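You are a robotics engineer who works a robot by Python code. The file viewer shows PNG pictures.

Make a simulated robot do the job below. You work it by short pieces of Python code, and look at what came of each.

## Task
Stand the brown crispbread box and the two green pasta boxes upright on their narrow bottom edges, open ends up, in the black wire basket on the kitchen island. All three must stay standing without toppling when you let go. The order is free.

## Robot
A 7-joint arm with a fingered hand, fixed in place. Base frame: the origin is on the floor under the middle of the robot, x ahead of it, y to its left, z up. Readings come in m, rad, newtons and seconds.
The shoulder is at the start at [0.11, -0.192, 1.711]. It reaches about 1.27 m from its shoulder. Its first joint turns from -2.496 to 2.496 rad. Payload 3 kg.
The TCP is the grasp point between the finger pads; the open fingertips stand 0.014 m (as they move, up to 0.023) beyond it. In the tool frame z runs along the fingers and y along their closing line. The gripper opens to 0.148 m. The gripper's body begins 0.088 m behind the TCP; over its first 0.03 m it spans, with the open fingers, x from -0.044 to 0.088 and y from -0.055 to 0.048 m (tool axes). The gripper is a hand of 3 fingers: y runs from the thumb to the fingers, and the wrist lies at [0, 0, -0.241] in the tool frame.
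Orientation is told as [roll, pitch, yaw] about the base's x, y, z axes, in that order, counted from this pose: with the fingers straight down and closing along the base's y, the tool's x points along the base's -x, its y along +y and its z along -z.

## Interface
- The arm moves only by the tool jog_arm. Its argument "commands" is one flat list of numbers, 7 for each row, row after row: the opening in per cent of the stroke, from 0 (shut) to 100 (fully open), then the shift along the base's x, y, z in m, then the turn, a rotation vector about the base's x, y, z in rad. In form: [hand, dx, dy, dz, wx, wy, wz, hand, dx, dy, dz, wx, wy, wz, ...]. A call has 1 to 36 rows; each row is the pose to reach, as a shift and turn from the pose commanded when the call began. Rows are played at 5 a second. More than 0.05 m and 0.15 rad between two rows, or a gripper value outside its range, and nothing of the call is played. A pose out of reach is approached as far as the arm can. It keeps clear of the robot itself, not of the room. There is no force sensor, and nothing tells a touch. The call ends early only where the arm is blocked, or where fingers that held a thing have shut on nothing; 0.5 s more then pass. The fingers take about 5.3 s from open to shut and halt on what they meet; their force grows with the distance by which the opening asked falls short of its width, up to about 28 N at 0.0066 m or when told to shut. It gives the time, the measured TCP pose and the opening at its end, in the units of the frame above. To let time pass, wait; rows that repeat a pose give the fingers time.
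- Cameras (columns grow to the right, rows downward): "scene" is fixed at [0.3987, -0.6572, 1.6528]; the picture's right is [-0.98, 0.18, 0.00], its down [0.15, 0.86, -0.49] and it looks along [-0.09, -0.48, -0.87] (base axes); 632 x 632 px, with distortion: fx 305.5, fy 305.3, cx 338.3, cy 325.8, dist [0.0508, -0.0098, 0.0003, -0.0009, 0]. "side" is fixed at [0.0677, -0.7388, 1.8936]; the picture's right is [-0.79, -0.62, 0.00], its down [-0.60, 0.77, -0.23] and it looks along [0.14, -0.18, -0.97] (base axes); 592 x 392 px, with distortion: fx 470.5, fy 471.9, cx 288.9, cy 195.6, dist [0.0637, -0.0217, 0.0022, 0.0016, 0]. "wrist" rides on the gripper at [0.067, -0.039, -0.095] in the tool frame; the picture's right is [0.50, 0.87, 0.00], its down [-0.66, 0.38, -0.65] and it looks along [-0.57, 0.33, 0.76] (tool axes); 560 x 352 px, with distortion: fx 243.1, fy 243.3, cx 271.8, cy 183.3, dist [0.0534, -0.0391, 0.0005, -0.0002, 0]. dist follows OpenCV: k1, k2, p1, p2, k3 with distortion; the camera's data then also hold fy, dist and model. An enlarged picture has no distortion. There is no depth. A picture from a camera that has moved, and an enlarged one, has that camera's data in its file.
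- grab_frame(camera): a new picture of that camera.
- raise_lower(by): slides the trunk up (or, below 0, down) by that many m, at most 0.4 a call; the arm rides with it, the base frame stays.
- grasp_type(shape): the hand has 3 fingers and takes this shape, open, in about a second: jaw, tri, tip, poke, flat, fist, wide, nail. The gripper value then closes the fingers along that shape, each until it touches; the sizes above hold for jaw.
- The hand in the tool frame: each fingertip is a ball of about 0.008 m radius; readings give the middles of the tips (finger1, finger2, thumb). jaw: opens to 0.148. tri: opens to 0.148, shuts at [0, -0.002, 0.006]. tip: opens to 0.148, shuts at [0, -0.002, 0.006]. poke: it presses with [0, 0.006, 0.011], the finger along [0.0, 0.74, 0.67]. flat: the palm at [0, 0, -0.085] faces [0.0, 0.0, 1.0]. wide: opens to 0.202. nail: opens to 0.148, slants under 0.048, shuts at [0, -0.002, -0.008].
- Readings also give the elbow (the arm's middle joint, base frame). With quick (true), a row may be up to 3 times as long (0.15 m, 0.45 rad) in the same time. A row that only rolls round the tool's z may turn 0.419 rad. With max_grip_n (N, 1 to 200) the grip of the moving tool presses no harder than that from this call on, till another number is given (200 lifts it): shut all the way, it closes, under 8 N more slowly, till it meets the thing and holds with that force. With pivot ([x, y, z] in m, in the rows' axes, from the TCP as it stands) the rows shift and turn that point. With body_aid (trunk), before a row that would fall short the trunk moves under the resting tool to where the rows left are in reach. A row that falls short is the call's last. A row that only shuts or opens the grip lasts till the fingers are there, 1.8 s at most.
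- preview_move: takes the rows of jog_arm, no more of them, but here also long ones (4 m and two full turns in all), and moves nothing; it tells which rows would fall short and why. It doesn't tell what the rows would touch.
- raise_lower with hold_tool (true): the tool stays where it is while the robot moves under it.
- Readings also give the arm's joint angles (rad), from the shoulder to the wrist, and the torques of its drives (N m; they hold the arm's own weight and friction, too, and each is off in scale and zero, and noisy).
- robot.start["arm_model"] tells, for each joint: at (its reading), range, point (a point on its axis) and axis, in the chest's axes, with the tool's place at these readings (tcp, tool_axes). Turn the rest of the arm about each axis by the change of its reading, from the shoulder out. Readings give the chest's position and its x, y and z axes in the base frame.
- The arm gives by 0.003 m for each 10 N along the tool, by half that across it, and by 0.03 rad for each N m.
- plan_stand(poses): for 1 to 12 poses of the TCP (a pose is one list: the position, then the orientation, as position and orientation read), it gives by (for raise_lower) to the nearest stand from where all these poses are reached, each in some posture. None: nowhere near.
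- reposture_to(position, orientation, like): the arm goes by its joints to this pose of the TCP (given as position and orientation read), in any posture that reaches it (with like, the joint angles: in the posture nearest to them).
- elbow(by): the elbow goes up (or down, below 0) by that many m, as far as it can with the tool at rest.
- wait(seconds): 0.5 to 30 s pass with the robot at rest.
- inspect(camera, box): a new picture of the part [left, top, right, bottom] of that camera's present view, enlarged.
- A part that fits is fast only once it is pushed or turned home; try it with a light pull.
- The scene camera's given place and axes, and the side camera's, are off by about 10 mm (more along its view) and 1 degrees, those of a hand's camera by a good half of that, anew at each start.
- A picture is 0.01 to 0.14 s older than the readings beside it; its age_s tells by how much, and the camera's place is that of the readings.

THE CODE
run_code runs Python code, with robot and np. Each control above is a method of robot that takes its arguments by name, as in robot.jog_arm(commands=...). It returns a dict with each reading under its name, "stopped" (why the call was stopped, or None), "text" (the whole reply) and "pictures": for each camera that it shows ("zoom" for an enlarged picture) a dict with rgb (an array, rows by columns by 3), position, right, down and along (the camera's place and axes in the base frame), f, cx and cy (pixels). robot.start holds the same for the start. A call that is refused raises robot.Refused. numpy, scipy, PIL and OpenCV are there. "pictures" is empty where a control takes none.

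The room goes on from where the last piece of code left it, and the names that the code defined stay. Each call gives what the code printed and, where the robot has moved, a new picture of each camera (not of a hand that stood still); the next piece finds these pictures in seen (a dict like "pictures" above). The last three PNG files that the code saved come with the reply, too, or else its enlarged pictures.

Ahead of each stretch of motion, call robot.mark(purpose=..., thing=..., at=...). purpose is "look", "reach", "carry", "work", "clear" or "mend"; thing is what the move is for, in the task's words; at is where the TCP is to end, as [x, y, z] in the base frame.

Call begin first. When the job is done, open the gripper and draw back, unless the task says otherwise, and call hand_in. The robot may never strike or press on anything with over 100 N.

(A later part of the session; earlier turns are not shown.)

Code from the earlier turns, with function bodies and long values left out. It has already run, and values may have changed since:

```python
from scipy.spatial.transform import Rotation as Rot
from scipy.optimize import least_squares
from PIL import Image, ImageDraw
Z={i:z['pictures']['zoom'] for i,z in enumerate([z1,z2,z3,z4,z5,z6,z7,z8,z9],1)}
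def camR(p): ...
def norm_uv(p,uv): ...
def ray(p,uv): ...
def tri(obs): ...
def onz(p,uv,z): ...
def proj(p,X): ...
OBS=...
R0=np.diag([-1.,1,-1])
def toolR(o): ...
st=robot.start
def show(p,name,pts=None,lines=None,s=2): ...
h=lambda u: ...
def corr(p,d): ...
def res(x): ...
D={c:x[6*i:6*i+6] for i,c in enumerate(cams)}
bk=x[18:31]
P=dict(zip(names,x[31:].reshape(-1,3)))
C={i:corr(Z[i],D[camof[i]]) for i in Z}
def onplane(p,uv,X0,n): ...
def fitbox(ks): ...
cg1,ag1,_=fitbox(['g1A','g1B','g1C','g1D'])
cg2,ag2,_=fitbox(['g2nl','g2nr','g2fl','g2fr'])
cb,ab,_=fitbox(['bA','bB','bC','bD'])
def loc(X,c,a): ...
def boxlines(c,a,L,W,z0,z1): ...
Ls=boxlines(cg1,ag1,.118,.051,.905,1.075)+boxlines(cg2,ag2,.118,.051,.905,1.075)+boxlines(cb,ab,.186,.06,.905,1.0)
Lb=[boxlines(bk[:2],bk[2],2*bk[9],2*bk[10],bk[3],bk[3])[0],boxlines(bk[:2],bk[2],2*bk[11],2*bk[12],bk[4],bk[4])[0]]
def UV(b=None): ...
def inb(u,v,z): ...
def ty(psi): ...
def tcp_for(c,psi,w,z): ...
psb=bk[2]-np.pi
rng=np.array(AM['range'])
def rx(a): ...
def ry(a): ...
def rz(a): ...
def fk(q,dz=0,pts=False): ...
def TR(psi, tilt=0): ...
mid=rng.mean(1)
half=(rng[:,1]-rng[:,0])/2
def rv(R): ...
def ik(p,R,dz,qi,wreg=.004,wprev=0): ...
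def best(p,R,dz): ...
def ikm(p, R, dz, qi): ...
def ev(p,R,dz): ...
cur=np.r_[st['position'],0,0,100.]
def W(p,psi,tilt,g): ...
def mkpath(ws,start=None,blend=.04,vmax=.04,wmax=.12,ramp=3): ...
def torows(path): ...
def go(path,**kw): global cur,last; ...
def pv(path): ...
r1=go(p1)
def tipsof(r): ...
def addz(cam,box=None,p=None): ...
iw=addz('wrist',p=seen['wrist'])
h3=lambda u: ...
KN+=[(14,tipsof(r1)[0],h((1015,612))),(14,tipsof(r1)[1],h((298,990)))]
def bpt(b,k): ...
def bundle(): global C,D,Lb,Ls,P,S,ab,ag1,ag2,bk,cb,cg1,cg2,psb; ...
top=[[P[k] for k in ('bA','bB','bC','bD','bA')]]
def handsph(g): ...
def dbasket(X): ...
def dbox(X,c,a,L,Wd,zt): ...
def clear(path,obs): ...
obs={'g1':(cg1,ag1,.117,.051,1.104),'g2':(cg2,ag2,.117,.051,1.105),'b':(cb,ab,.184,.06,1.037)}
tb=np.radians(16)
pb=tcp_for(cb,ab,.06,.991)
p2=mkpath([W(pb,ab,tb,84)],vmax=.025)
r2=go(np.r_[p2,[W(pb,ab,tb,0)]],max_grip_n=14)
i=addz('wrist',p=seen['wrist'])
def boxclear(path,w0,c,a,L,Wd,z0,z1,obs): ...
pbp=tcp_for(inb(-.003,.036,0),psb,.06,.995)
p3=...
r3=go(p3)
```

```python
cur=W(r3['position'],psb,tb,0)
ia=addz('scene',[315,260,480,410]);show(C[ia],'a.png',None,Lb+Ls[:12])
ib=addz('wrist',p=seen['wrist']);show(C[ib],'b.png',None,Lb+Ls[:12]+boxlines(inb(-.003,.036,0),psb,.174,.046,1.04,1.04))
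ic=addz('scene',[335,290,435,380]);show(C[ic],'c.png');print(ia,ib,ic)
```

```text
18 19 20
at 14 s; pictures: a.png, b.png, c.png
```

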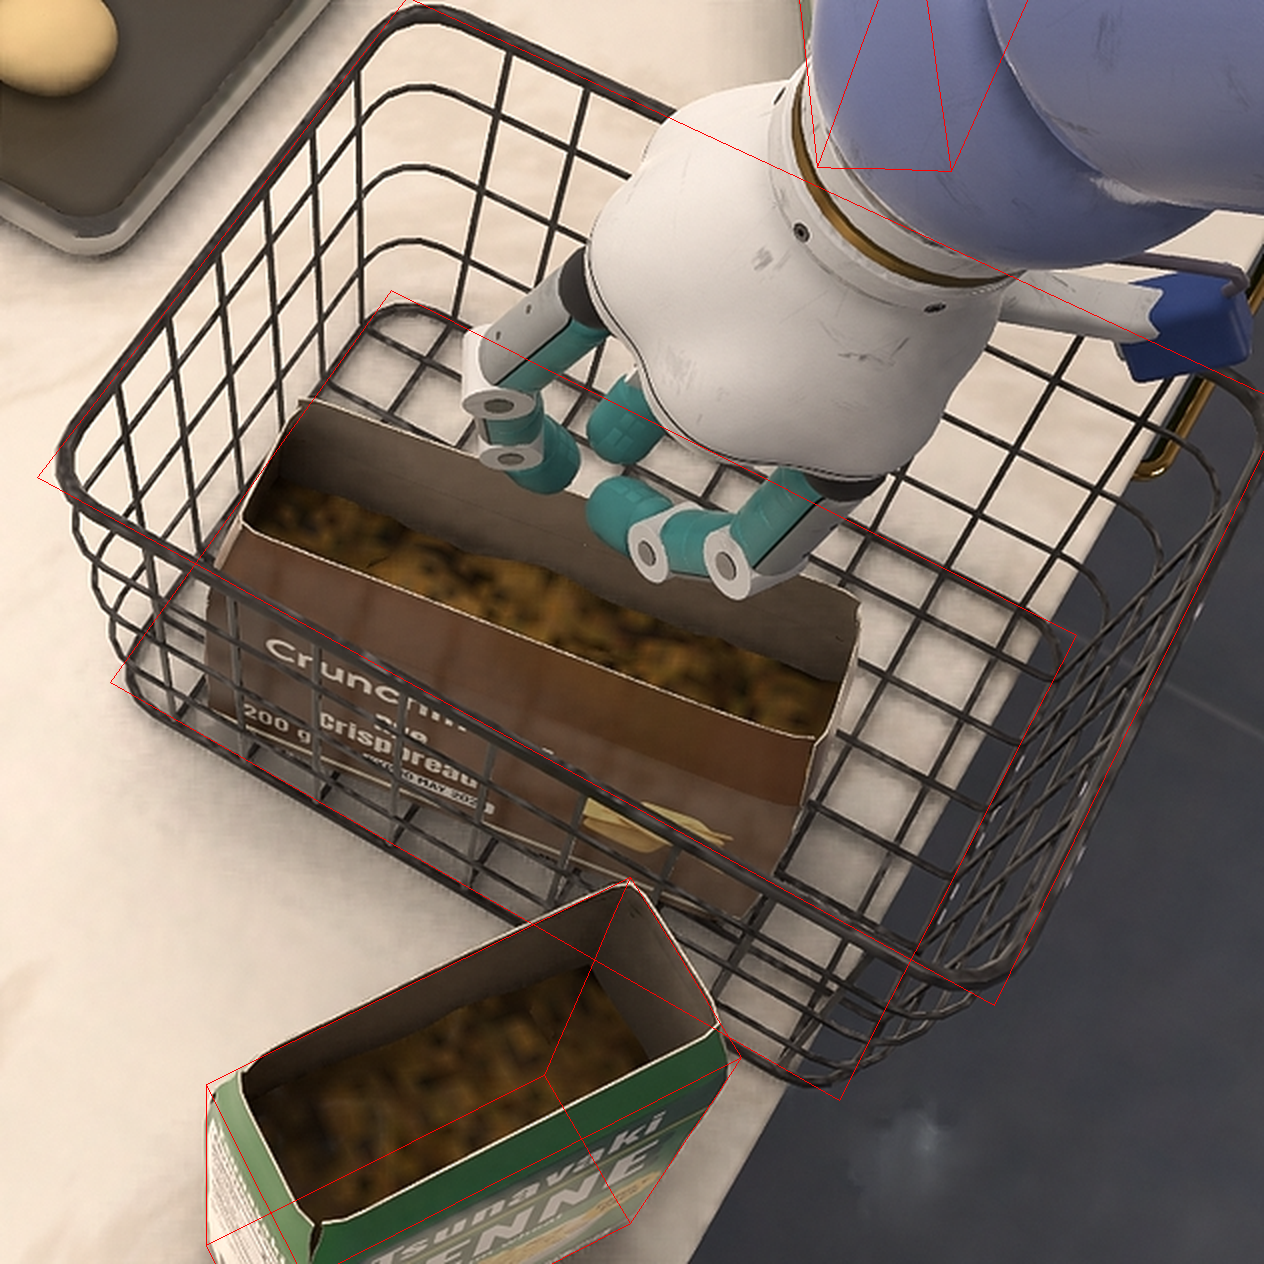

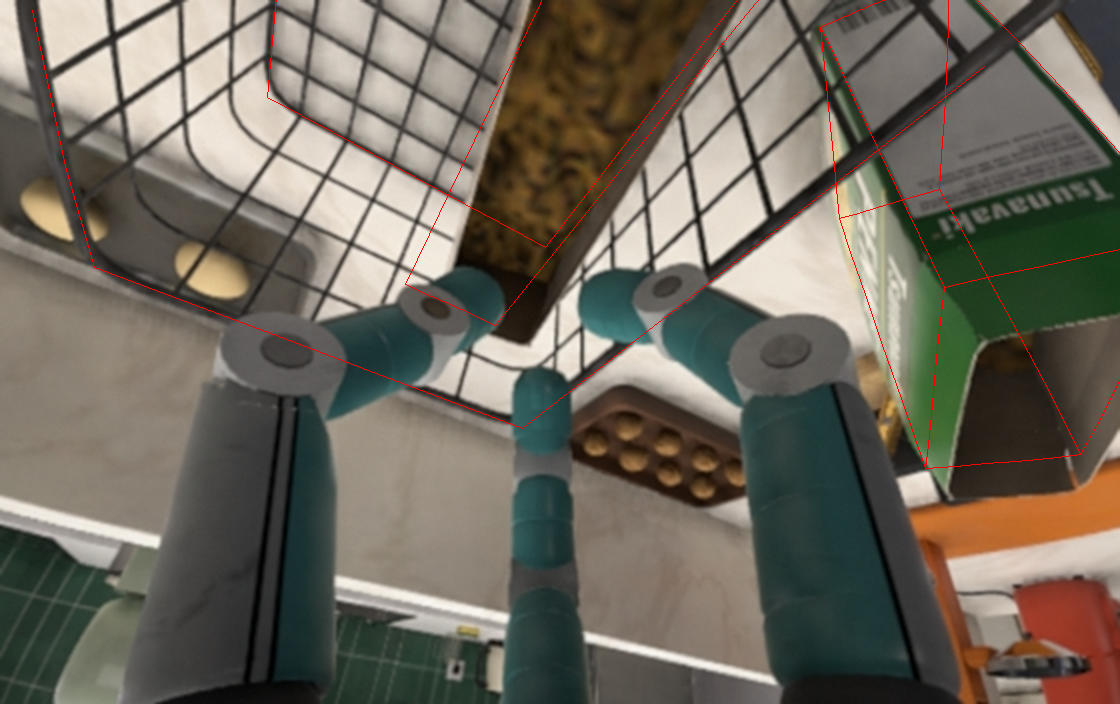

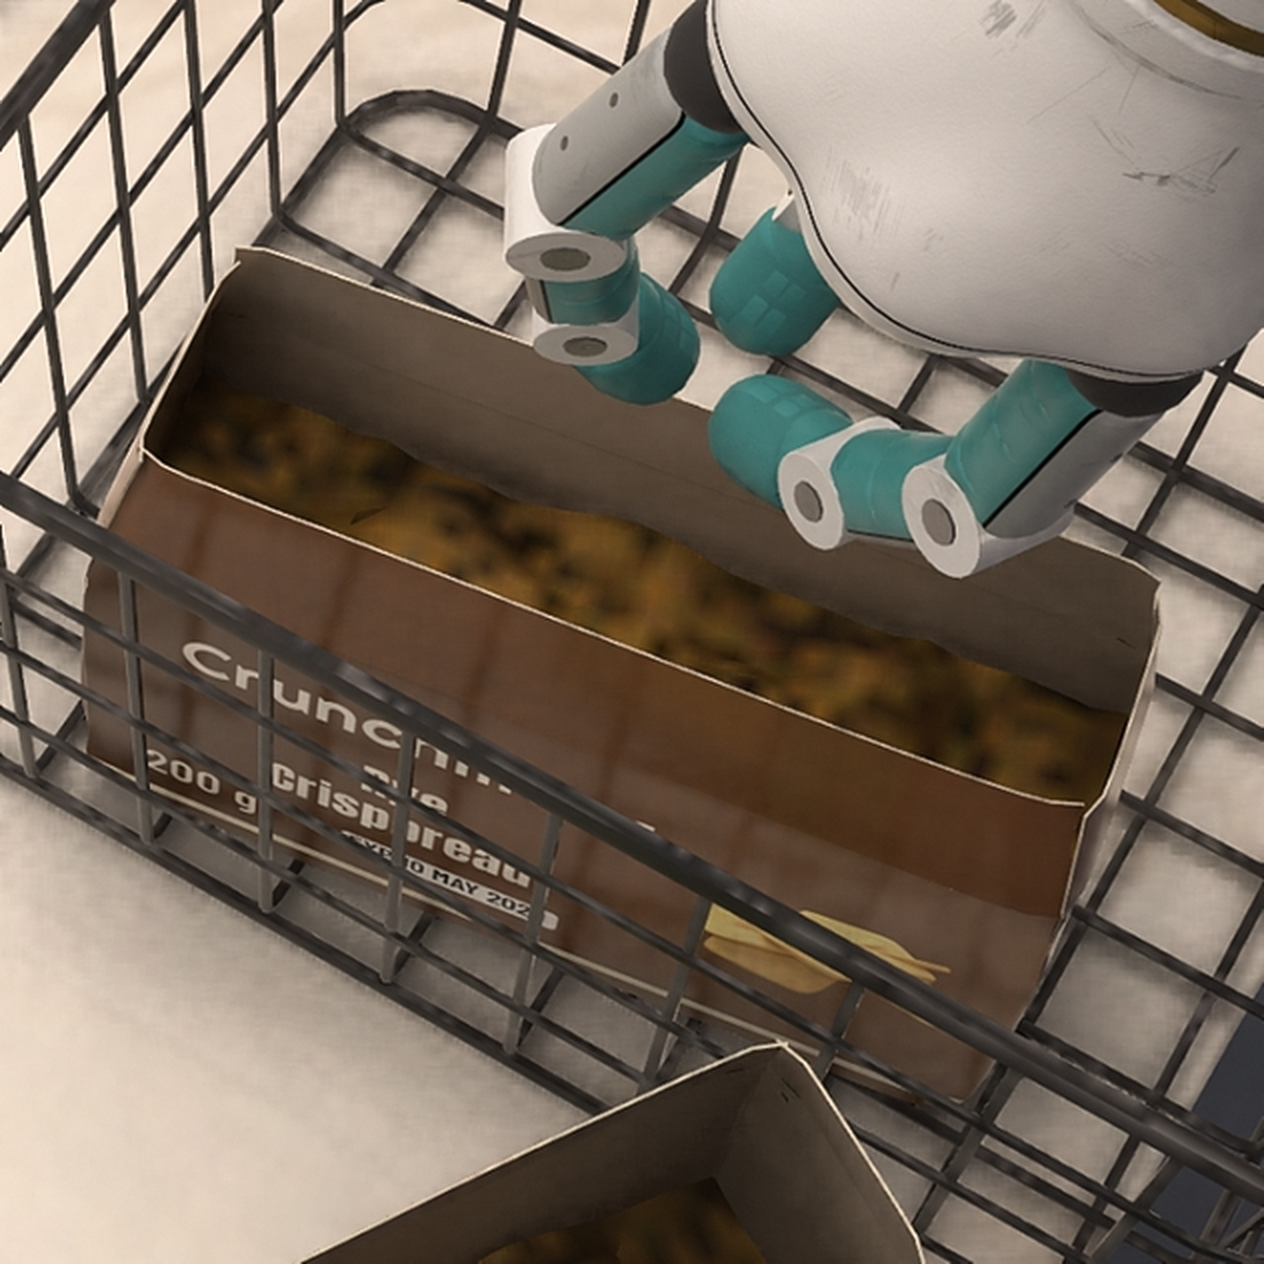

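```python
def buv(X):
    U,V=UV();d=X-np.r_[bk[:2],0];return np.array([d@U,d@V,X[2]])
print('B tri',buv(tri([(C[20],h((143,450))),(C[19],h((530,345)))])[0]))
Q=np.array([onz(C[20],h(u),1.040) for u in [(238,249),(143,450),(1085,805),(1160,583)]]);print([buv(q) for q in Q]);print([np.linalg.norm(Q[i]-Q[(i+1)%4]) for i in range(4)])
print('orig',[np.linalg.norm(P[a]-P[b]) for a,b in [('bA','bB'),('bB','bC'),('bC','bD'),('bD','bA')]])
print('bottom',[buv(onz(C[20],h(u),.917)) for u in [(88,770),(958,1112)]])
cb2=Q.mean(0);d=(Q[0]+Q[1]-Q[2]-Q[3]);ab2=np.arctan2(d[1],d[0]);print(buv(cb2),np.degrees(ab2-psb))
obs['b']=(cb2,ab2,.182,.059,1.04)
show(C[20],'a.png',None,boxlines(cb2,ab2,.182,.059,.917,1.014))
g=robot.grab_frame(camera='wrist');print({k:v for k,v in g.items() if k!='pictures'});Image.fromarray(g['pictures']['wrist']['rgb']).save('b.png')
d2=np.array([np.cos(ag2),np.sin(ag2),0])
for dz in (-.1,-.15,-.2,-.25,-.3,-.35):
  for t in (40,45,50,55):
    tt=np.radians(t);qi=np.array([1.4,.45,.15,.05,0,-.25,1.7])
    q,e=ik(tcp_for(cg2,ag2,.05,1.04)+d2*.008,TR(ag2,-tt),dz,qi)
    q2,m2=ikm(tcp_for(inb(-.056,-.035,0),psb+np.pi,.05,1.22),TR(psb+np.pi,-tt),dz,q)
    print(dz,t,np.round(q,2),round(e,4),np.round(q2,2),round(m2,3))
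```

```text
B tri [-0.0939  0.08    1.0396]
[array([-0.1015,  0.0349,  1.04  ]), array([-0.094 ,  0.0799,  1.04  ]), array([0.0763, 0.0541, 1.04  ]), array([0.0693, 0.0088, 1.04  ])]
[np.float64(0.045714487159212905), np.float64(0.17222980272279467), np.float64(0.04593065537282869), np.float64(0.17273763936023748)]
orig [np.float64(0.04428891053002611), np.float64(0.172263760106173), np.float64(0.04517536281842476), np.float64(0.17135970826376778)]
bottom [array([-0.0994,  0.0894,  0.917 ]), array([0.083 , 0.0613, 0.917 ])]
[-0.0125  0.0444  1.04  ] 8.654013639851968
{'stopped': None, 'text': 'taken', 'taken': ''}
-0.1 40 [ 1.65  0.48 -0.   -0.01 -0.17 -0.22  1.83] 0.0189 [ 2.46  0.65 -0.57 -0.08  0.85 -0.31  0.72] -0.01
-0.1 45 [ 1.64  0.47 -0.   -0.02 -0.22 -0.19  1.88] 0.0077 [ 2.46  0.65 -0.56 -0.09  0.99 -0.29  0.58] -0.02
-0.1 50 [ 1.54  0.44  0.06  0.01 -0.18 -0.17  1.85] 0.0001 [ 1.28  0.32  0.39  0.29  1.15 -0.52  0.9 ] 0.485
-0.1 55 [ 1.4   0.42  0.15  0.03 -0.09 -0.14  1.8 ] 0.0 [ 1.36  0.3   0.35  0.31  1.18 -0.49  0.9 ] 0.562
-0.15 40 [ 1.65  0.5  -0.   -0.01 -0.15 -0.25  1.81] 0.0089 [ 1.05  0.4   0.49  0.23  0.97 -0.59  0.82] 0.274
-0.15 45 [ 1.52  0.46  0.08  0.03 -0.11 -0.24  1.76] 0.0001 [ 1.15  0.37  0.46  0.26  1.09 -0.57  0.89] 0.341
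-0.15 50 [ 1.38  0.43  0.18  0.06 -0.01 -0.23  1.71] 0.0 [ 1.25  0.35  0.42  0.29  1.16 -0.54  0.93] 0.418
-0.15 55 [ 1.29  0.41  0.23  0.07  0.04 -0.2   1.71] 0.0 [ 1.33  0.33  0.38  0.31  1.21 -0.51  0.94] 0.499
-0.2 40 [ 1.64  0.52  0.   -0.01 -0.14 -0.28  1.79] 0.0018 [ 0.99  0.45  0.52  0.2   0.89 -0.61  0.78] 0.213
-0.2 45 [ 1.43  0.46  0.14  0.07 -0.04 -0.29  1.7 ] 0.0 [ 1.09  0.41  0.49  0.24  1.06 -0.59  0.87] 0.271
-0.2 50 [ 1.32  0.43  0.21  0.1   0.03 -0.28  1.68] 0.0 [ 1.2   0.38  0.45  0.28  1.16 -0.56  0.93] 0.349
-0.2 55 [ 1.26  0.4   0.26  0.11  0.08 -0.25  1.69] 0.0 [ 1.29  0.35  0.41  0.3   1.22 -0.54  0.97] 0.434
-0.25 40 [ 1.57  0.51  0.05  0.04 -0.1  -0.33  1.73] 0.0001 [ 0.91  0.51  0.54  0.17  0.73 -0.62  0.7 ] 0.174
-0.25 45 [ 1.4   0.47  0.16  0.1  -0.02 -0.33  1.68] 0.0 [ 1.02  0.45  0.52  0.22  0.97 -0.61  0.82] 0.207
-0.25 50 [ 1.31  0.44  0.23  0.12  0.04 -0.32  1.67] 0.0 [ 1.13  0.41  0.49  0.26  1.13 -0.59  0.91] 0.28
-0.25 55 [ 1.26  0.41  0.26  0.14  0.08 -0.29  1.69] 0.0 [ 1.24  0.39  0.44  0.29  1.22 -0.56  0.97] 0.367
-0.3 40 [ 1.55  0.52  0.06  0.06 -0.09 -0.37  1.71] 0.0001 [ 2.21  0.52 -0.38  0.21  0.42 -0.6   1.09] 0.251
-0.3 45 [ 1.4   0.48  0.16  0.11 -0.03 -0.37  1.67] 0.0 [ 0.93  0.52  0.55  0.18  0.8  -0.63  0.73] 0.162
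-0.3 50 [ 1.31  0.45  0.23  0.14  0.04 -0.35  1.66] 0.0 [ 1.05  0.46  0.52  0.23  1.04 -0.61  0.86] 0.212
-0.3 55 [ 1.27  0.42  0.26  0.16  0.08 -0.33  1.67] 0.0 [ 1.17  0.43  0.48  0.27  1.18 -0.58  0.95] 0.297
-0.35 40 [ 1.58  0.55  0.05  0.05 -0.1  -0.39  1.72] 0.0002 [ 2.19  0.56 -0.34  0.18  0.52 -0.6   1.12] 0.256
-0.35 45 [ 1.43  0.5   0.15  0.12 -0.05 -0.4   1.66] 0.0 [ 0.88  0.59  0.54  0.15  0.57 -0.63  0.64] 0.154
-0.35 50 [ 1.33  0.47  0.22  0.15  0.01 -0.38  1.65] 0.0 [ 0.95  0.53  0.55  0.19  0.85 -0.63  0.75] 0.162
-0.35 55 [ 1.28  0.44  0.26  0.17  0.06 -0.36  1.66] 0.0 [ 1.08  0.48  0.52  0.23  1.09 -0.61  0.89] 0.226
at 14 s; pictures: a.png, b.png
```

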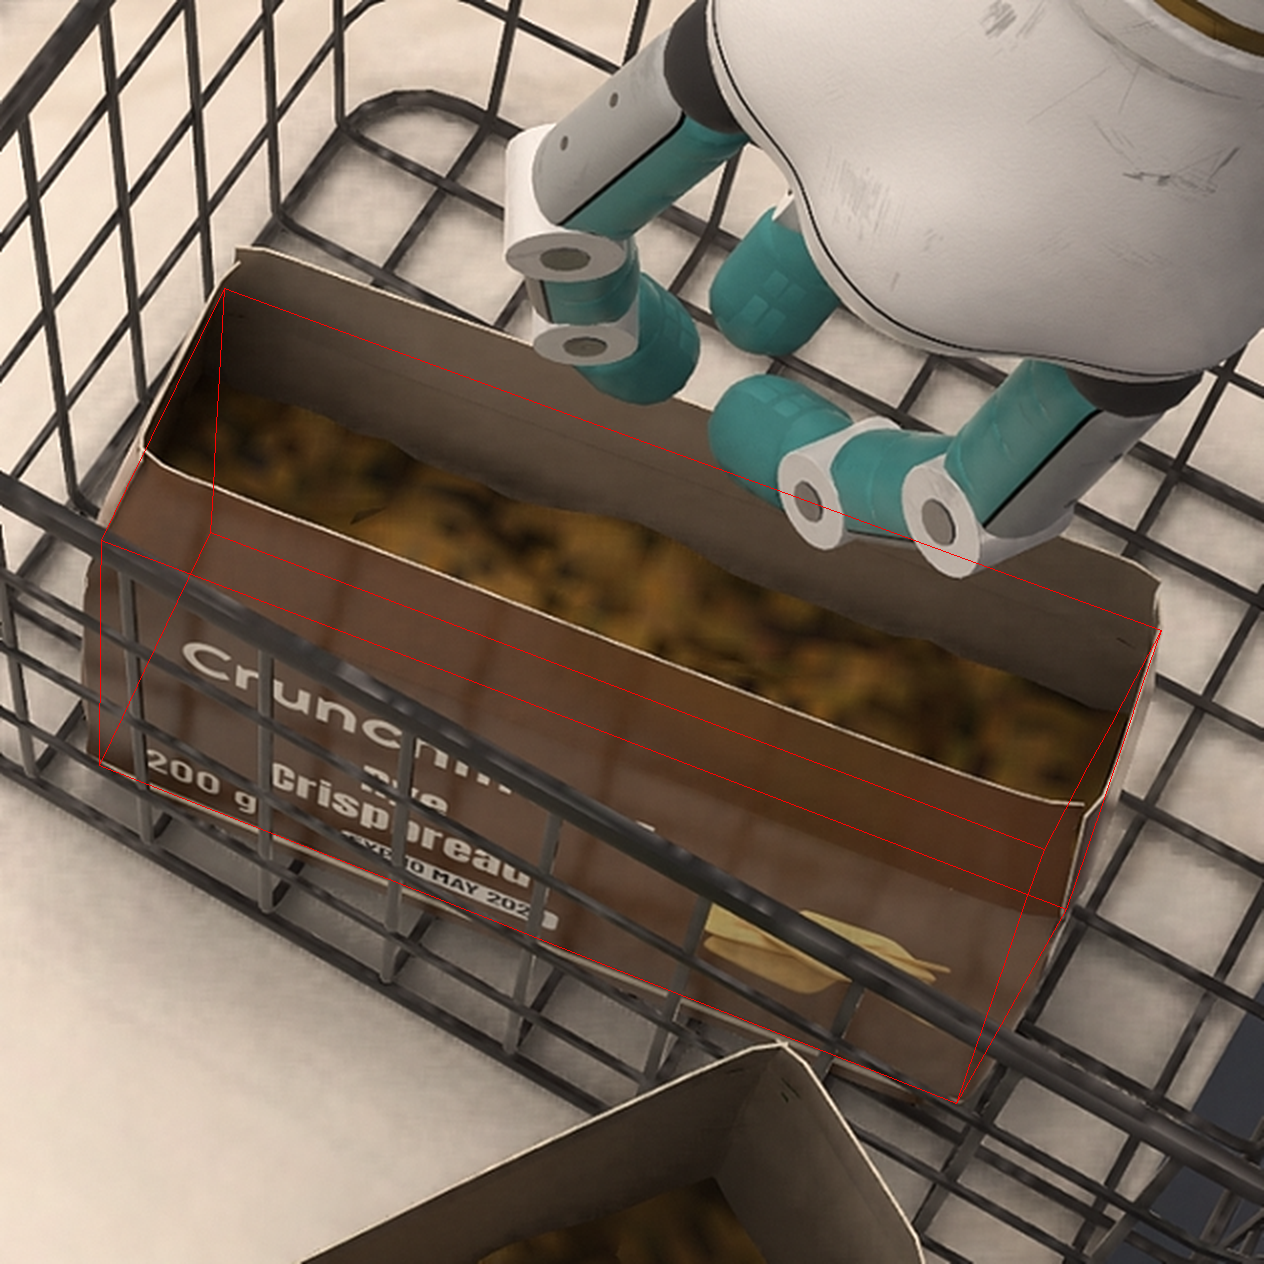

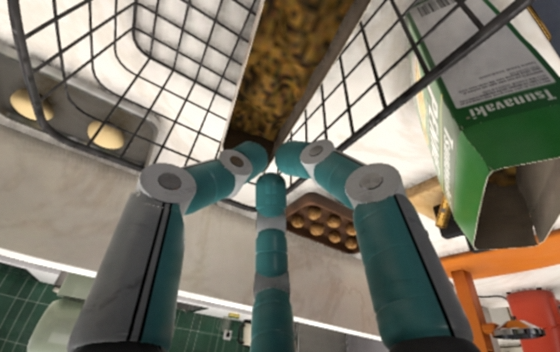

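```python
tg=np.radians(45)
def rpy(R): return [float(v) for v in Rot.from_matrix(R@R0.T).as_euler('xyz')]
qc=np.array(r3['joint angles'])
pg2=tcp_for(cg2,ag2,.049,1.036)+d2*.006
qg,e=ik(pg2,TR(ag2,-tg),-.21,np.array([1.4,.45,.15,.05,0,-.25,1.7]));print(qg,e)
for z,back in [(1.2,.02),(1.17,.05),(1.15,.1)]:
    pe=np.r_[pg2[:2],z]+d2*back
    qe,e=ik(pe,TR(ag2,-tg),0,qg);print('end',pe,qe,e)
    for t in np.linspace(0,1,11):
        p,R=fk(qc+(qe-qc)*t);d=(pe-cur[:3]);d/=np.linalg.norm(d);e_=p-cur[:3]
        print(round(t,1),p,R[:,2],round(np.linalg.norm(e_-d*(e_@d)),3))
def rowsPR(PR,gs):
    Rc=TR(cur[3],cur[4]);o=[]
    for (p,R),g in zip(PR,gs): o+=[float(g),*map(float,p-cur[:3]),*map(float,Rot.from_matrix(R@Rc.T).as_rotvec())]
    return o
PR=[fk(qc+(qe-qc)*t) for t in np.linspace(0,1,25)[1:]]
print(robot.preview_move(commands=rowsPR(PR,[100]*24))['text'])
```

```text
[ 1.4459  0.4626  0.1325  0.0685 -0.046  -0.2958  1.7031] 4.487143152595339e-05
end [ 0.0068 -1.1977  1.2   ] [ 1.3264  0.4262  0.2114  0.0868  0.0435 -0.2892  1.6771] 1.9591141244939165e-05
0.0 [ 0.227  -0.9514  1.1225] [ 0.2039 -0.1934 -0.9597] 0.008
0.1 [ 0.3062 -1.0078  1.181 ] [ 0.502  -0.3584 -0.7871] 0.117
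0.2 [ 0.3478 -1.0631  1.2716] [ 0.6902 -0.5185 -0.5048] 0.223
0.3 [ 0.3398 -1.1159  1.3725] [ 0.7211 -0.6688 -0.1807] 0.307
0.4 [ 0.2836 -1.1637  1.458 ] [ 0.5915 -0.7999  0.1011] 0.354
0.5 [ 0.1932 -1.2031  1.5063] [ 0.3434 -0.9007  0.2662] 0.356
0.6 [ 0.0923 -1.2313  1.5056] [ 0.0514 -0.9608  0.2726] 0.316
0.7 [ 0.0067 -1.2459  1.4574] [-0.1988 -0.9724  0.1221] 0.242
0.8 [-0.0417 -1.2454  1.3752] [-0.3361 -0.9312 -0.141 ] 0.153
0.9 [-0.0414 -1.2294  1.2813] [-0.3229 -0.8358 -0.444 ] 0.066
1.0 [ 0.0068 -1.1977  1.2   ] [-0.1641 -0.6878 -0.7071] 0.0
end [ 0.0138 -1.1685  1.17  ] [ 1.2172  0.3716  0.2861  0.1356  0.1558 -0.3123  1.6935] 5.310090674542284e-06
0.0 [ 0.227  -0.9514  1.1225] [ 0.2039 -0.1934 -0.9597] 0.008
0.1 [ 0.31   -1.0049  1.182 ] [ 0.4994 -0.3633 -0.7865] 0.119
0.2 [ 0.3562 -1.0547  1.2734] [ 0.6915 -0.5191 -0.5024] 0.229
0.3 [ 0.3528 -1.1013  1.3753] [ 0.7297 -0.6614 -0.1735] 0.319
0.4 [ 0.3    -1.1438  1.462 ] [ 0.6068 -0.7864  0.1161] 0.376
0.5 [ 0.2109 -1.18    1.5108] [ 0.3609 -0.8864  0.29  ] 0.388
0.6 [ 0.1087 -1.2068  1.5089] [ 0.0656 -0.951   0.3022] 0.353
0.7 [ 0.02   -1.221   1.4564] [-0.1922 -0.9696  0.1514] 0.279
0.8 [-0.0321 -1.2202  1.3666] [-0.337 -0.934 -0.119] 0.181
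0.9 [-0.0343 -1.2027  1.2624] [-0.3269 -0.8397 -0.4336] 0.081
1.0 [ 0.0138 -1.1685  1.17  ] [-0.1641 -0.6878 -0.7071] 0.0
end [ 0.0254 -1.1199  1.15  ] [ 1.2404  0.2859  0.2914  0.2448  0.2082 -0.3782  1.8156] 1.036391084228592e-05
0.0 [ 0.227  -0.9514  1.1225] [ 0.2039 -0.1934 -0.9597] 0.008
0.1 [ 0.3141 -1.0034  1.1829] [ 0.4956 -0.38   -0.781 ] 0.119
0.2 [ 0.3656 -1.0458  1.276 ] [ 0.6916 -0.5332 -0.4872] 0.231
0.3 [ 0.3674 -1.0817  1.3803] [ 0.7362 -0.6609 -0.1454] 0.327
0.4 [ 0.3184 -1.1138  1.4695] [ 0.6181 -0.7701  0.1576] 0.392
0.5 [ 0.2313 -1.1425  1.5199] [ 0.3739 -0.8622  0.3416] 0.414
0.6 [ 0.1294 -1.1659  1.5175] [ 0.0776 -0.9308  0.3572] 0.385
0.7 [ 0.0397 -1.1801  1.4616] [-0.182  -0.9625  0.2013] 0.31
0.8 [-0.0142 -1.18    1.3655] [-0.3284 -0.941  -0.0821] 0.205
0.9 [-0.0188 -1.1609  1.2526] [-0.3203 -0.8518 -0.4145] 0.094
1.0 [ 0.0254 -1.1199  1.15  ] [-0.1641 -0.6878 -0.7071] 0.0
would fall short: row 18 (row 18: the arm can't take that pose from this posture; short by 0.032 m and 4.398 rad; another posture of the arm reaches the last pose; with body_aid the robot looks for a place from which the rows are in reach)
fingertips at the last pose, as now bent (base frame): [[0.018, -1.129, 1.152], [0.022, -1.115, 1.137], [0.036, -1.126, 1.146]]
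at 14 s; pictures: scene, wrist, side
```

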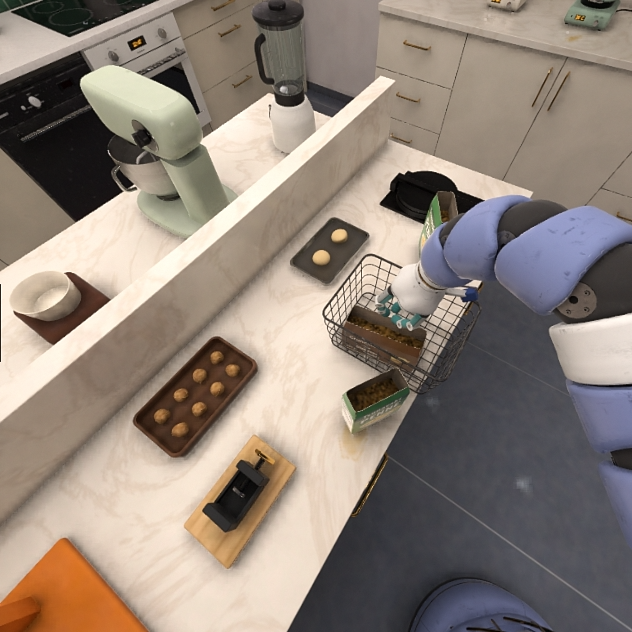

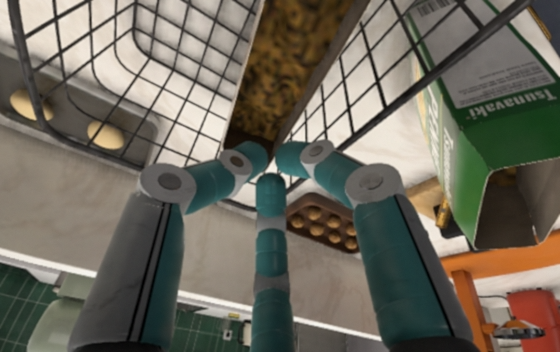

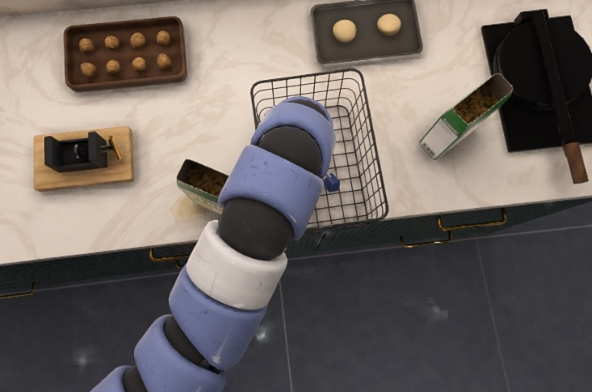

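```python
def track(path,q,dz):
    Q=[];E=[]
    for w in path:
        p,R=w[:3],TR(w[3],w[4]);qi=np.clip(q,rng[:,0]+1e-4,rng[:,1]-1e-4)
        def f(x):
            a,B=fk(x,dz);return np.r_[a-p,.3*rv(B@R.T),.01*(x-qi),.001*((x-mid)/half)**3]
        s=least_squares(f,qi,bounds=(rng[:,0],rng[:,1]),max_nfev=30);q=s.x;Q.append(q);E.append(np.linalg.norm(s.fun[:6]))
    return np.array(Q),max(E)
pe=np.r_[pg2[:2],1.21]
for pI,ps,t in [((.08,-1.2,1.21),-80,55),((.06,-1.23,1.21),-85,62),((.06,-1.26,1.21),-85,66),((.08,-1.27,1.2),-85,68),((.1,-1.25,1.18),-82,66),((.14,-1.25,1.17),-80,66)]:
    pth=mkpath([W(pI,np.radians(ps),np.radians(t),100)],vmax=.02,wmax=.06)
    Q,e=track(pth,qc,0);qI=Q[-1]
    qe,e2=ik(pe,TR(ag2,-tg),0,qg)
    X=np.array([fk(qI+(qe-qI)*s)[0] for s in np.linspace(0,1,21)]);d=pe-X[0];Ld=np.linalg.norm(d);d/=Ld;e_=X-X[0]
    print(pI,len(pth),np.round(qI,2),round(e,4),'dev',np.linalg.norm(e_-np.outer(np.clip(e_@d,0,Ld),d),axis=1).max().round(3),X.min(0),X.max(0),'len',np.linalg.norm(np.diff(X,axis=0),axis=1).sum().round(3))
sc=corr(st['pictures']['scene'],D['scene'])
a=onz(sc,(388,140),.912);b=onz(sc,(0,522),.912);print('divider foot',a,buv(a),buv(b))
n=np.cross(a-b,[0,0,1]);print('divider top',onplane(sc,(394,82),a,n),onplane(sc,(0,447),a,n))
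print('blender',onz(sc,(294,140),.912),'mixer',onz(sc,(205,215),.912),'press',onz(sc,(425,190),.96))
```

```text
(0.08, -1.2, 1.21) 19 [ 1.1   0.41  0.38  0.06 -2.36  0.25  0.88] 0.0 dev 0.199 [-0.0769 -1.2779  1.21  ] [ 0.0931 -1.2     1.399 ] len 0.526
(0.06, -1.23, 1.21) 21 [ 1.21  0.42  0.3   0.04 -2.31  0.16  0.82] 0.0001 dev 0.169 [-0.0837 -1.2775  1.21  ] [ 0.0616 -1.2171  1.3635] len 0.437
(0.06, -1.26, 1.21) 22 [ 1.51  0.44  0.1   0.   -2.26  0.1   0.66] 0.0002 dev 0.147 [-0.0854 -1.2868  1.21  ] [ 0.06   -1.2171  1.3305] len 0.376
(0.08, -1.27, 1.2) 22 [ 1.64  0.45 -0.   -0.02 -2.11  0.05  0.49] 0.0067 dev 0.114 [-0.0751 -1.2836  1.2022] [ 0.0804 -1.2171  1.2937] len 0.325
(0.1, -1.25, 1.18) 21 [ 1.5   0.42  0.09  0.02 -2.21  0.1   0.61] 0.0002 dev 0.123 [-0.0724 -1.2825  1.1801] [ 0.1    -1.2171  1.3107] len 0.379
(0.14, -1.25, 1.17) 21 [ 1.56  0.43  0.03  0.   -2.19  0.08  0.56] 0.0009 dev 0.104 [-0.06   -1.2831  1.1703] [ 0.14   -1.2171  1.2931] len 0.372
divider foot [-0.0295 -1.8363  0.912 ] [-0.4235 -0.7689  0.912 ] [-0.4629  0.7572  0.912 ]
divider top [-0.0199 -1.8267  1.106 ] [ 0.9501 -0.8534  1.0606]
blender [ 0.3346 -1.9128  0.912 ] mixer [ 0.6782 -1.5538  0.912 ] press [-0.0481 -1.4697  0.96  ]
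at 14 s; pictures: none, as the robot has not moved
```

```python
p4=mkpath([W([.205,-1.01,1.175],np.radians(-53),np.radians(28),22),W([.11,-1.245,1.205],np.radians(-82),np.radians(66),84)],blend=.08,vmax=.03,wmax=.065)
clear(p4,obs);t=robot.preview_move(commands=torows(p4))['text'];print(len(p4),t)
if 'every row' in t:
    robot.mark(purpose='reach',thing='far green pasta box',at=[float(v) for v in pg2])
    r4=go(p4,max_grip_n=200)
```

```text
{'basket': (0.0672, 'row', 0, 'part', 30, 0.006), 'g1': (0.0754, 'row', 0, 'part', 30, -0.045), 'g2': (0.074, 'row', 19, 'part', 2, -0.11), 'b': (0.0617, 'row', 0, 'part', 30, 0.006)}
20 every row is in reach
fingertips at the last pose, as now bent (base frame): [[0.118, -1.246, 1.193], [0.119, -1.254, 1.212], [0.101, -1.251, 1.203]]
clock: 18.8
position: [0.1107, -1.246, 1.2068]
orientation: [0.011, -1.149, -1.435]
gripper_width: 0.1229
shape: jaw
fingertips: [[0.0618, 0.0349, 0.0057], [-0.0602, 0.035, 0.0065], [0.0006, -0.0699, 0.0069]]
joint angles: [1.264, 0.407, 0.241, 0.047, -2.225, 0.141, 0.735]
joint torques: [1.0, 23.74, 3.01, 7.74, 0.8, -0.24, 0.22]
elbow: [0.1067, -0.7269, 1.3695]
joints allow a turn about the tool's z of: [3.84, -4.189]
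trunk travel left (down, up): [-0.828, 0.062]
chest position: [0.0009, -0.0062, 1.6253]
chest axes: [[1.0, -0.0001, -0.0002], [0.0001, 1.0, 0.0036], [0.0002, -0.0036, 1.0]]
stopped None err [ 0.0007 -0.001   0.0018] [ 0.0035 -0.004   0.0062]
at 19 s; pictures: scene, wrist, side
```

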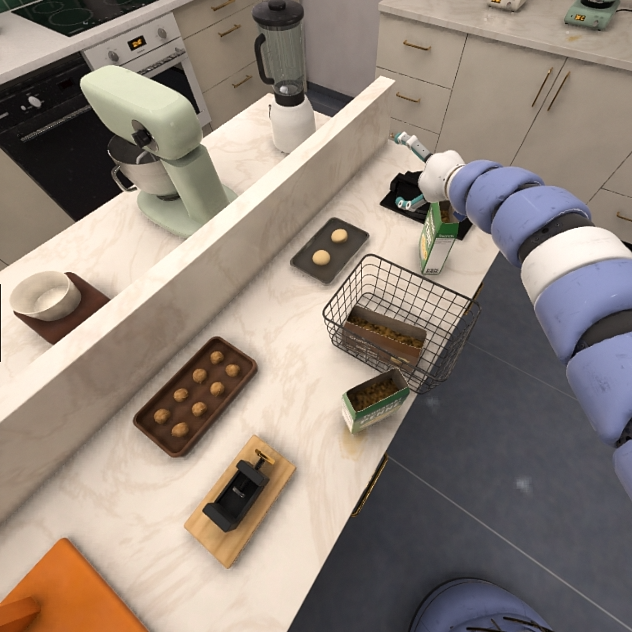

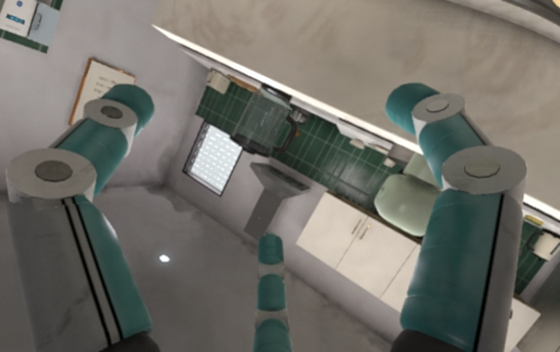

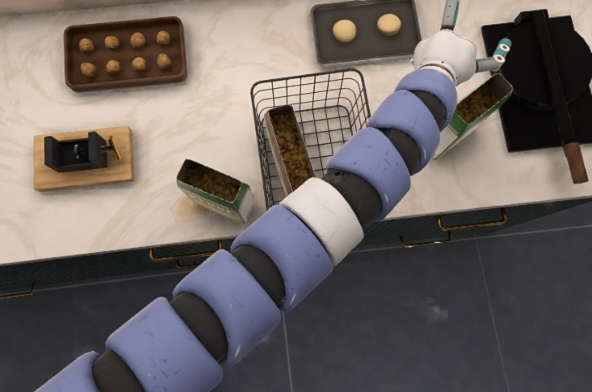

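```python
qI=np.array(r4['joint angles']);pe=np.r_[pg2[:2],1.215]
qe,e2=ik(pe,TR(ag2,-tg),0,qg);print(qe,e2)
mn=9
for s in np.linspace(0,1,21):
    p,R=fk(qI+(qe-qI)*s);H=handsph(84);mn=min(mn,((p+H[:,:3]@R.T)[:,2]-H[:,3]).min())
print('lowest hand point',mn)
if mn>1.125:
    robot.mark(purpose='reach',thing='far green pasta box',at=[float(v) for v in pg2])
    try:
        r5=robot.reposture_to(position=[float(v) for v in pe],orientation=rpy(TR(ag2,-tg)),like=[float(v) for v in qe]);print(r5['text'])
        cur=W(pe,ag2,-tg,84)
    except robot.Refused as ex: print('refused',ex)
```

```text
[ 1.4891  0.4632  0.1019  0.0459 -0.0777 -0.266   1.7327] 6.356624786737899e-05
lowest hand point 1.1434059671145924
clock: 23.6
position: [0.001, -1.2179, 1.2154]
orientation: [0.006, 0.787, 1.336]
gripper_width: 0.1229
shape: jaw
fingertips: [[0.0618, 0.0349, 0.0057], [-0.0602, 0.035, 0.0065], [0.0006, -0.0699, 0.0069]]
joint angles: [1.415, 0.463, 0.152, 0.049, -0.04, -0.267, 1.7]
joint torques: [0.35, 24.23, 0.49, 10.18, 0.04, 0.59, 0.27]
elbow: [0.0884, -0.757, 1.4442]
trunk travel left (down, up): [-0.828, 0.062]
chest position: [0.0006, -0.0064, 1.6255]
chest axes: [[1.0, 0.0, 0.0], [0.0, 1.0, 0.0037], [0.0, -0.0037, 1.0]]
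at 24 s; pictures: scene, wrist, side
```

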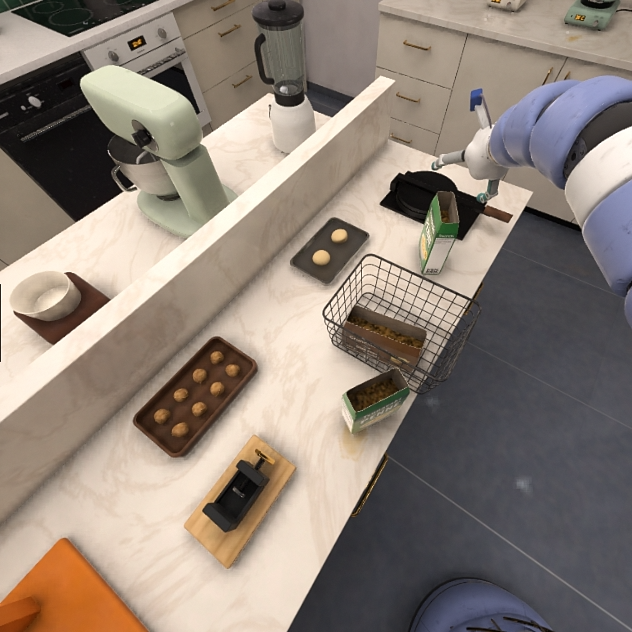

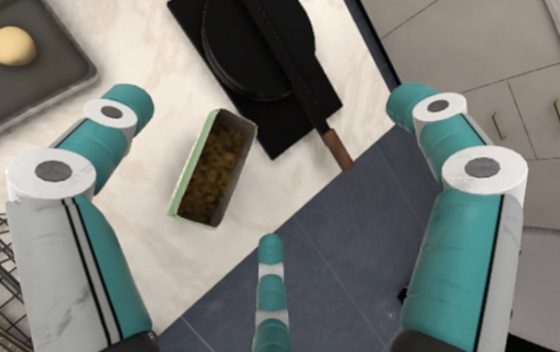

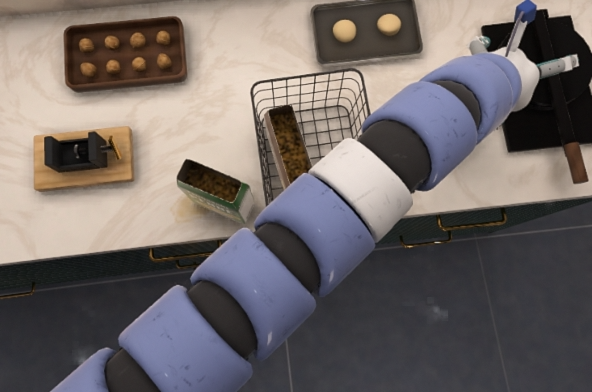

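```python
top2=[[P[k] for k in ('g2nl','g2nr','g2fr','g2fl','g2nl')]]
ia=addz('wrist',[130,95,300,240]);show(C[ia],'a.png',None,top2)
ib=addz('scene',[405,115,535,245]);show(C[ib],'b.png',tipsof(r5),top2)
ic=addz('side',[460,0,590,110]);show(C[ic],'c.png',tipsof(r5));print(ia,ib,ic)
```

```text
21 22 23
at 24 s; pictures: a.png, b.png, c.png
```

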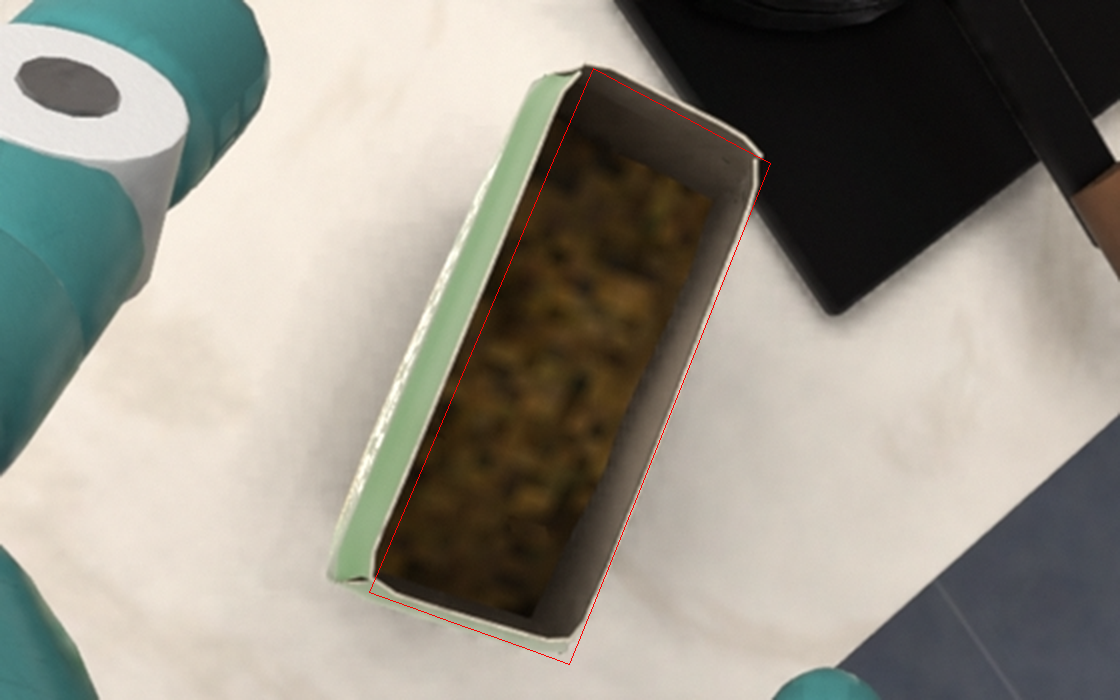

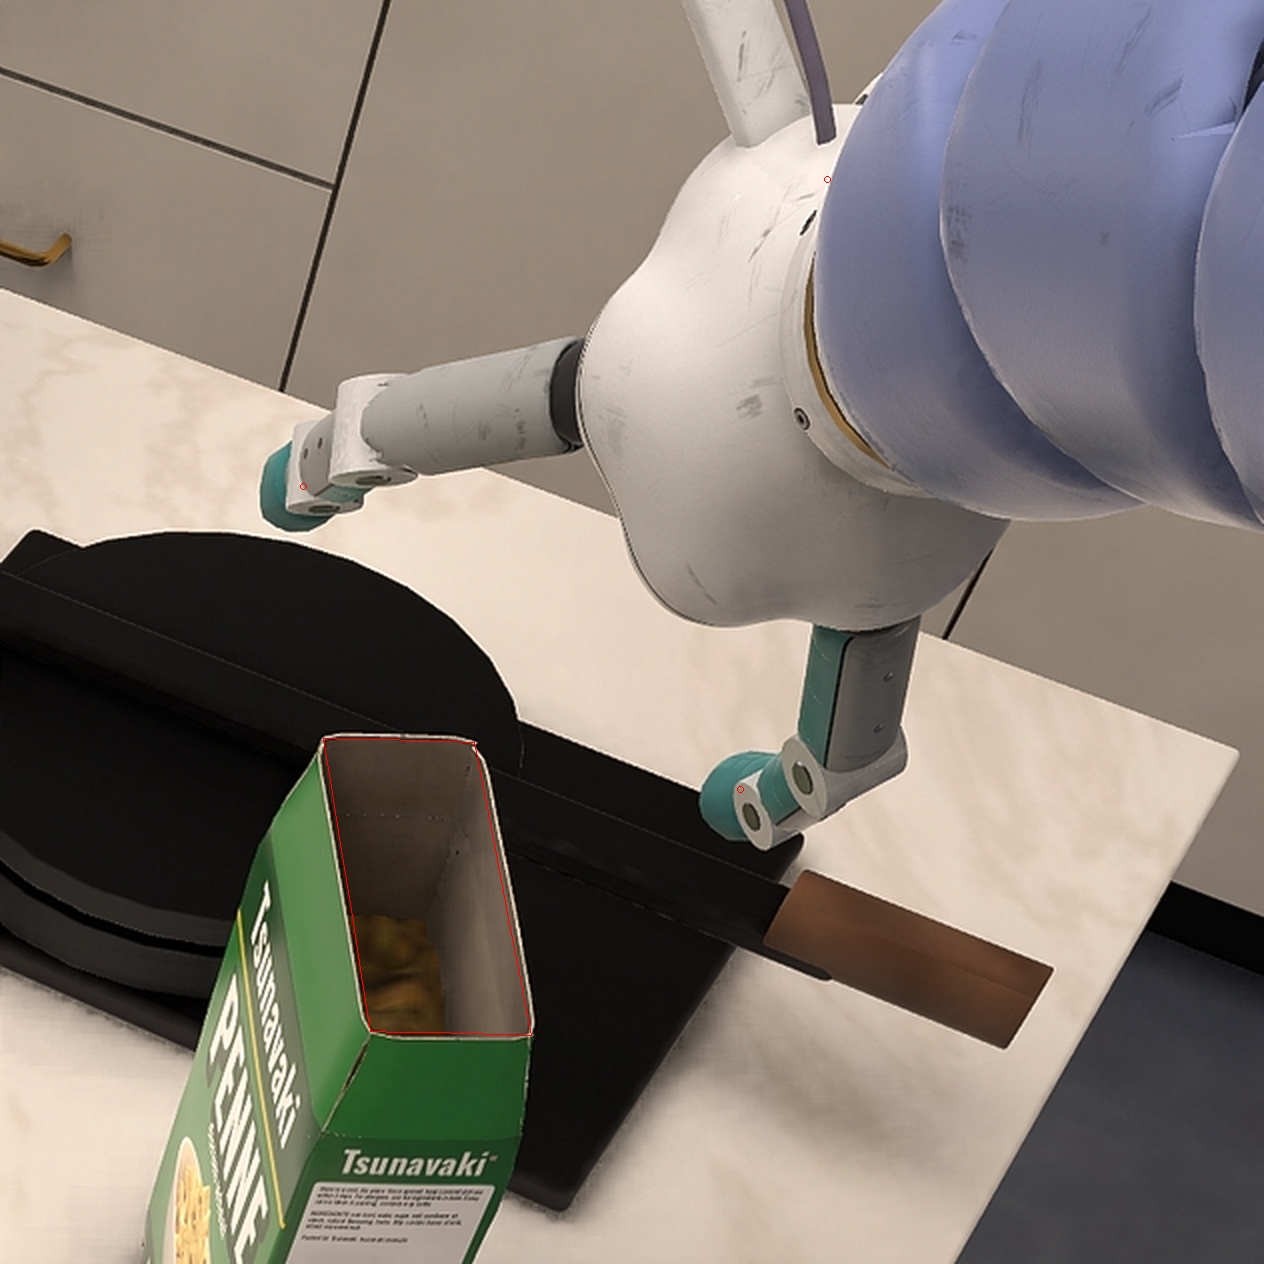

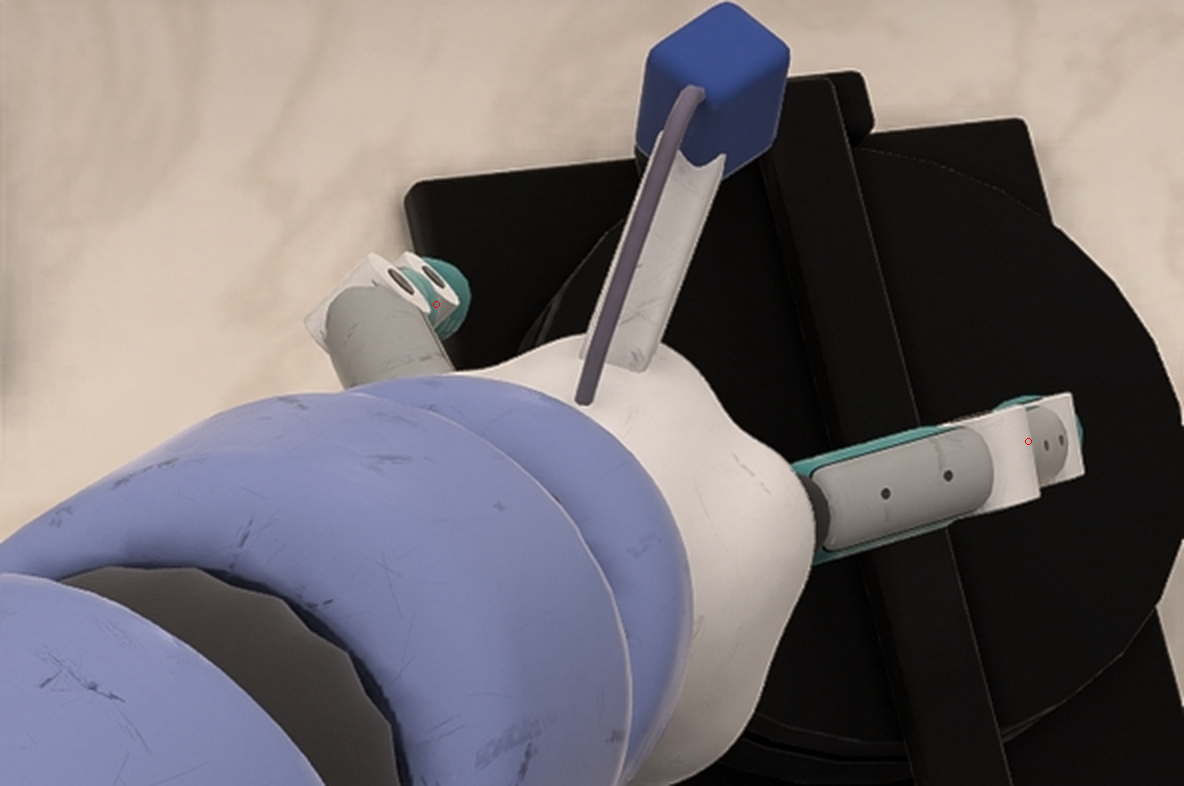

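```python
for k,u in {'g2nl':(372,578),'g2nr':(568,641),'g2fl':(584,67),'g2fr':(759,156)}.items(): OBS[k].append((21,h(u)))
t5=tipsof(r5);KN+=[(22,t5[2],h((300,490))),(22,t5[1],h((738,797))),(23,t5[2],h((440,295))),(23,t5[0],h((1040,432)))]
bundle()
obs.update({'g1':(cg1,ag1,.116,.05,cg1[2]),'g2':(cg2,ag2,.116,.05,cg2[2])})
def handsph(g):
    r=(g/100*.148+.016)/2;k1=np.interp(r,[.008,.048,.074,.082],[.055,.063,.067,.066]);k2=np.interp(r,[.008,.048,.082],[.021,.051,.078]);o=[]
    for a in (30,150,270):
        d=np.array([np.cos(np.radians(a)),np.sin(np.radians(a)),0]);ez=np.array([0,0,1.])
        K=[d*r+ez*.006,d*k2-ez*.015,d*k1-ez*.045,d*.038-ez*.092]
        for (A,B),(ra,rb) in zip(zip(K[:-1],K[1:]),[(.008,.0095),(.0095,.011),(.011,.009)]):
            o+=[np.r_[A+(B-A)*t,ra+(rb-ra)*t,a] for t in np.linspace(0,1,5)]
        o.append(np.r_[d*.035-ez*.103,.016,1])
    o+=[[0,0,-.127,.04,1],[0,0,-.17,.04,1],[0,0,-.21,.05,1],[0,0,-.241,.06,1],[.079,-.046,-.112,.019,2],[.055,-.032,-.12,.012,2]]
    return np.array(o)
print('tcp in box frame',loc(np.array(r5['position']),cg2,ag2))
clear([W(np.r_[r5['position'][:2],z],cur[3],-tg,84) for z in np.linspace(1.2,1.038,17)],obs)
Q=np.array([onz(C[20],h(u),cb[2]+.003) for u in [(238,249),(143,450),(1085,805),(1160,583)]]);cb2=Q.mean(0);obs['b']=(cb2,ab2,.184,.059,cb2[2]);print(buv(cb2))
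for v in (-.03,-.035,-.04):
    pp=tcp_for(inb(-.056,v,0),psb+np.pi,.049,1.042)
    clear([W(np.r_[pp[:2],z],psb+np.pi,-tg,62) for z in np.linspace(1.2,1.042,17)],{k:obs[k] for k in ('g1','b')})
```

```text
66.71911069566394 350 3.1454603206556726 {'scene': array([ 0.0072,  0.0025,  0.016 , -0.0075, -0.0023,  0.0171]), 'side': array([ 0.0023,  0.0026,  0.0027, -0.0141,  0.0001, -0.0042]), 'wrist': array([-0.0032,  0.0017, -0.0047,  0.0003,  0.015 ,  0.0015])} 
 [ 0.1919 -0.986   2.3848  0.9157  1.0571  0.028   0.028   0.0281  0.0278
  0.1349  0.0953  0.1464  0.1064  0.0032 -0.0045] 
 [ 0.2962 -0.8098  1.1019] 15.262104290668095 [ 0.0117 -1.2266  1.1032] 76.94522736341068 [ 0.4562 -0.8892  1.0375] 24.02179641812256
tcp in box frame [0.006  0.0123 1.2154]
{'basket': (0.0916, 'row', 16, 'part', 1, -0.21), 'g1': (0.2548, 'row', 16, 'part', 1, -0.241), 'g2': (0.0044, 'row', 16, 'part', 270, -0.08), 'b': (0.1713, 'row', 16, 'part', 1, -0.241)}
[-0.0125  0.0442  1.0405]
{'basket': (0.0178, 'row', 16, 'part', 150, -0.045), 'g1': (0.1273, 'row', 16, 'part', 270, -0.045), 'b': (0.0037, 'row', 16, 'part', 270, -0.004)}
{'basket': (0.0128, 'row', 16, 'part', 150, -0.045), 'g1': (0.1315, 'row', 16, 'part', 270, -0.045), 'b': (0.0083, 'row', 16, 'part', 270, -0.004)}
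{'basket': (0.0078, 'row', 16, 'part', 150, -0.045), 'g1': (0.1357, 'row', 16, 'part', 270, -0.045), 'b': (0.0129, 'row', 16, 'part', 270, -0.01)}
at 24 s; pictures: none, as the robot has not moved
```

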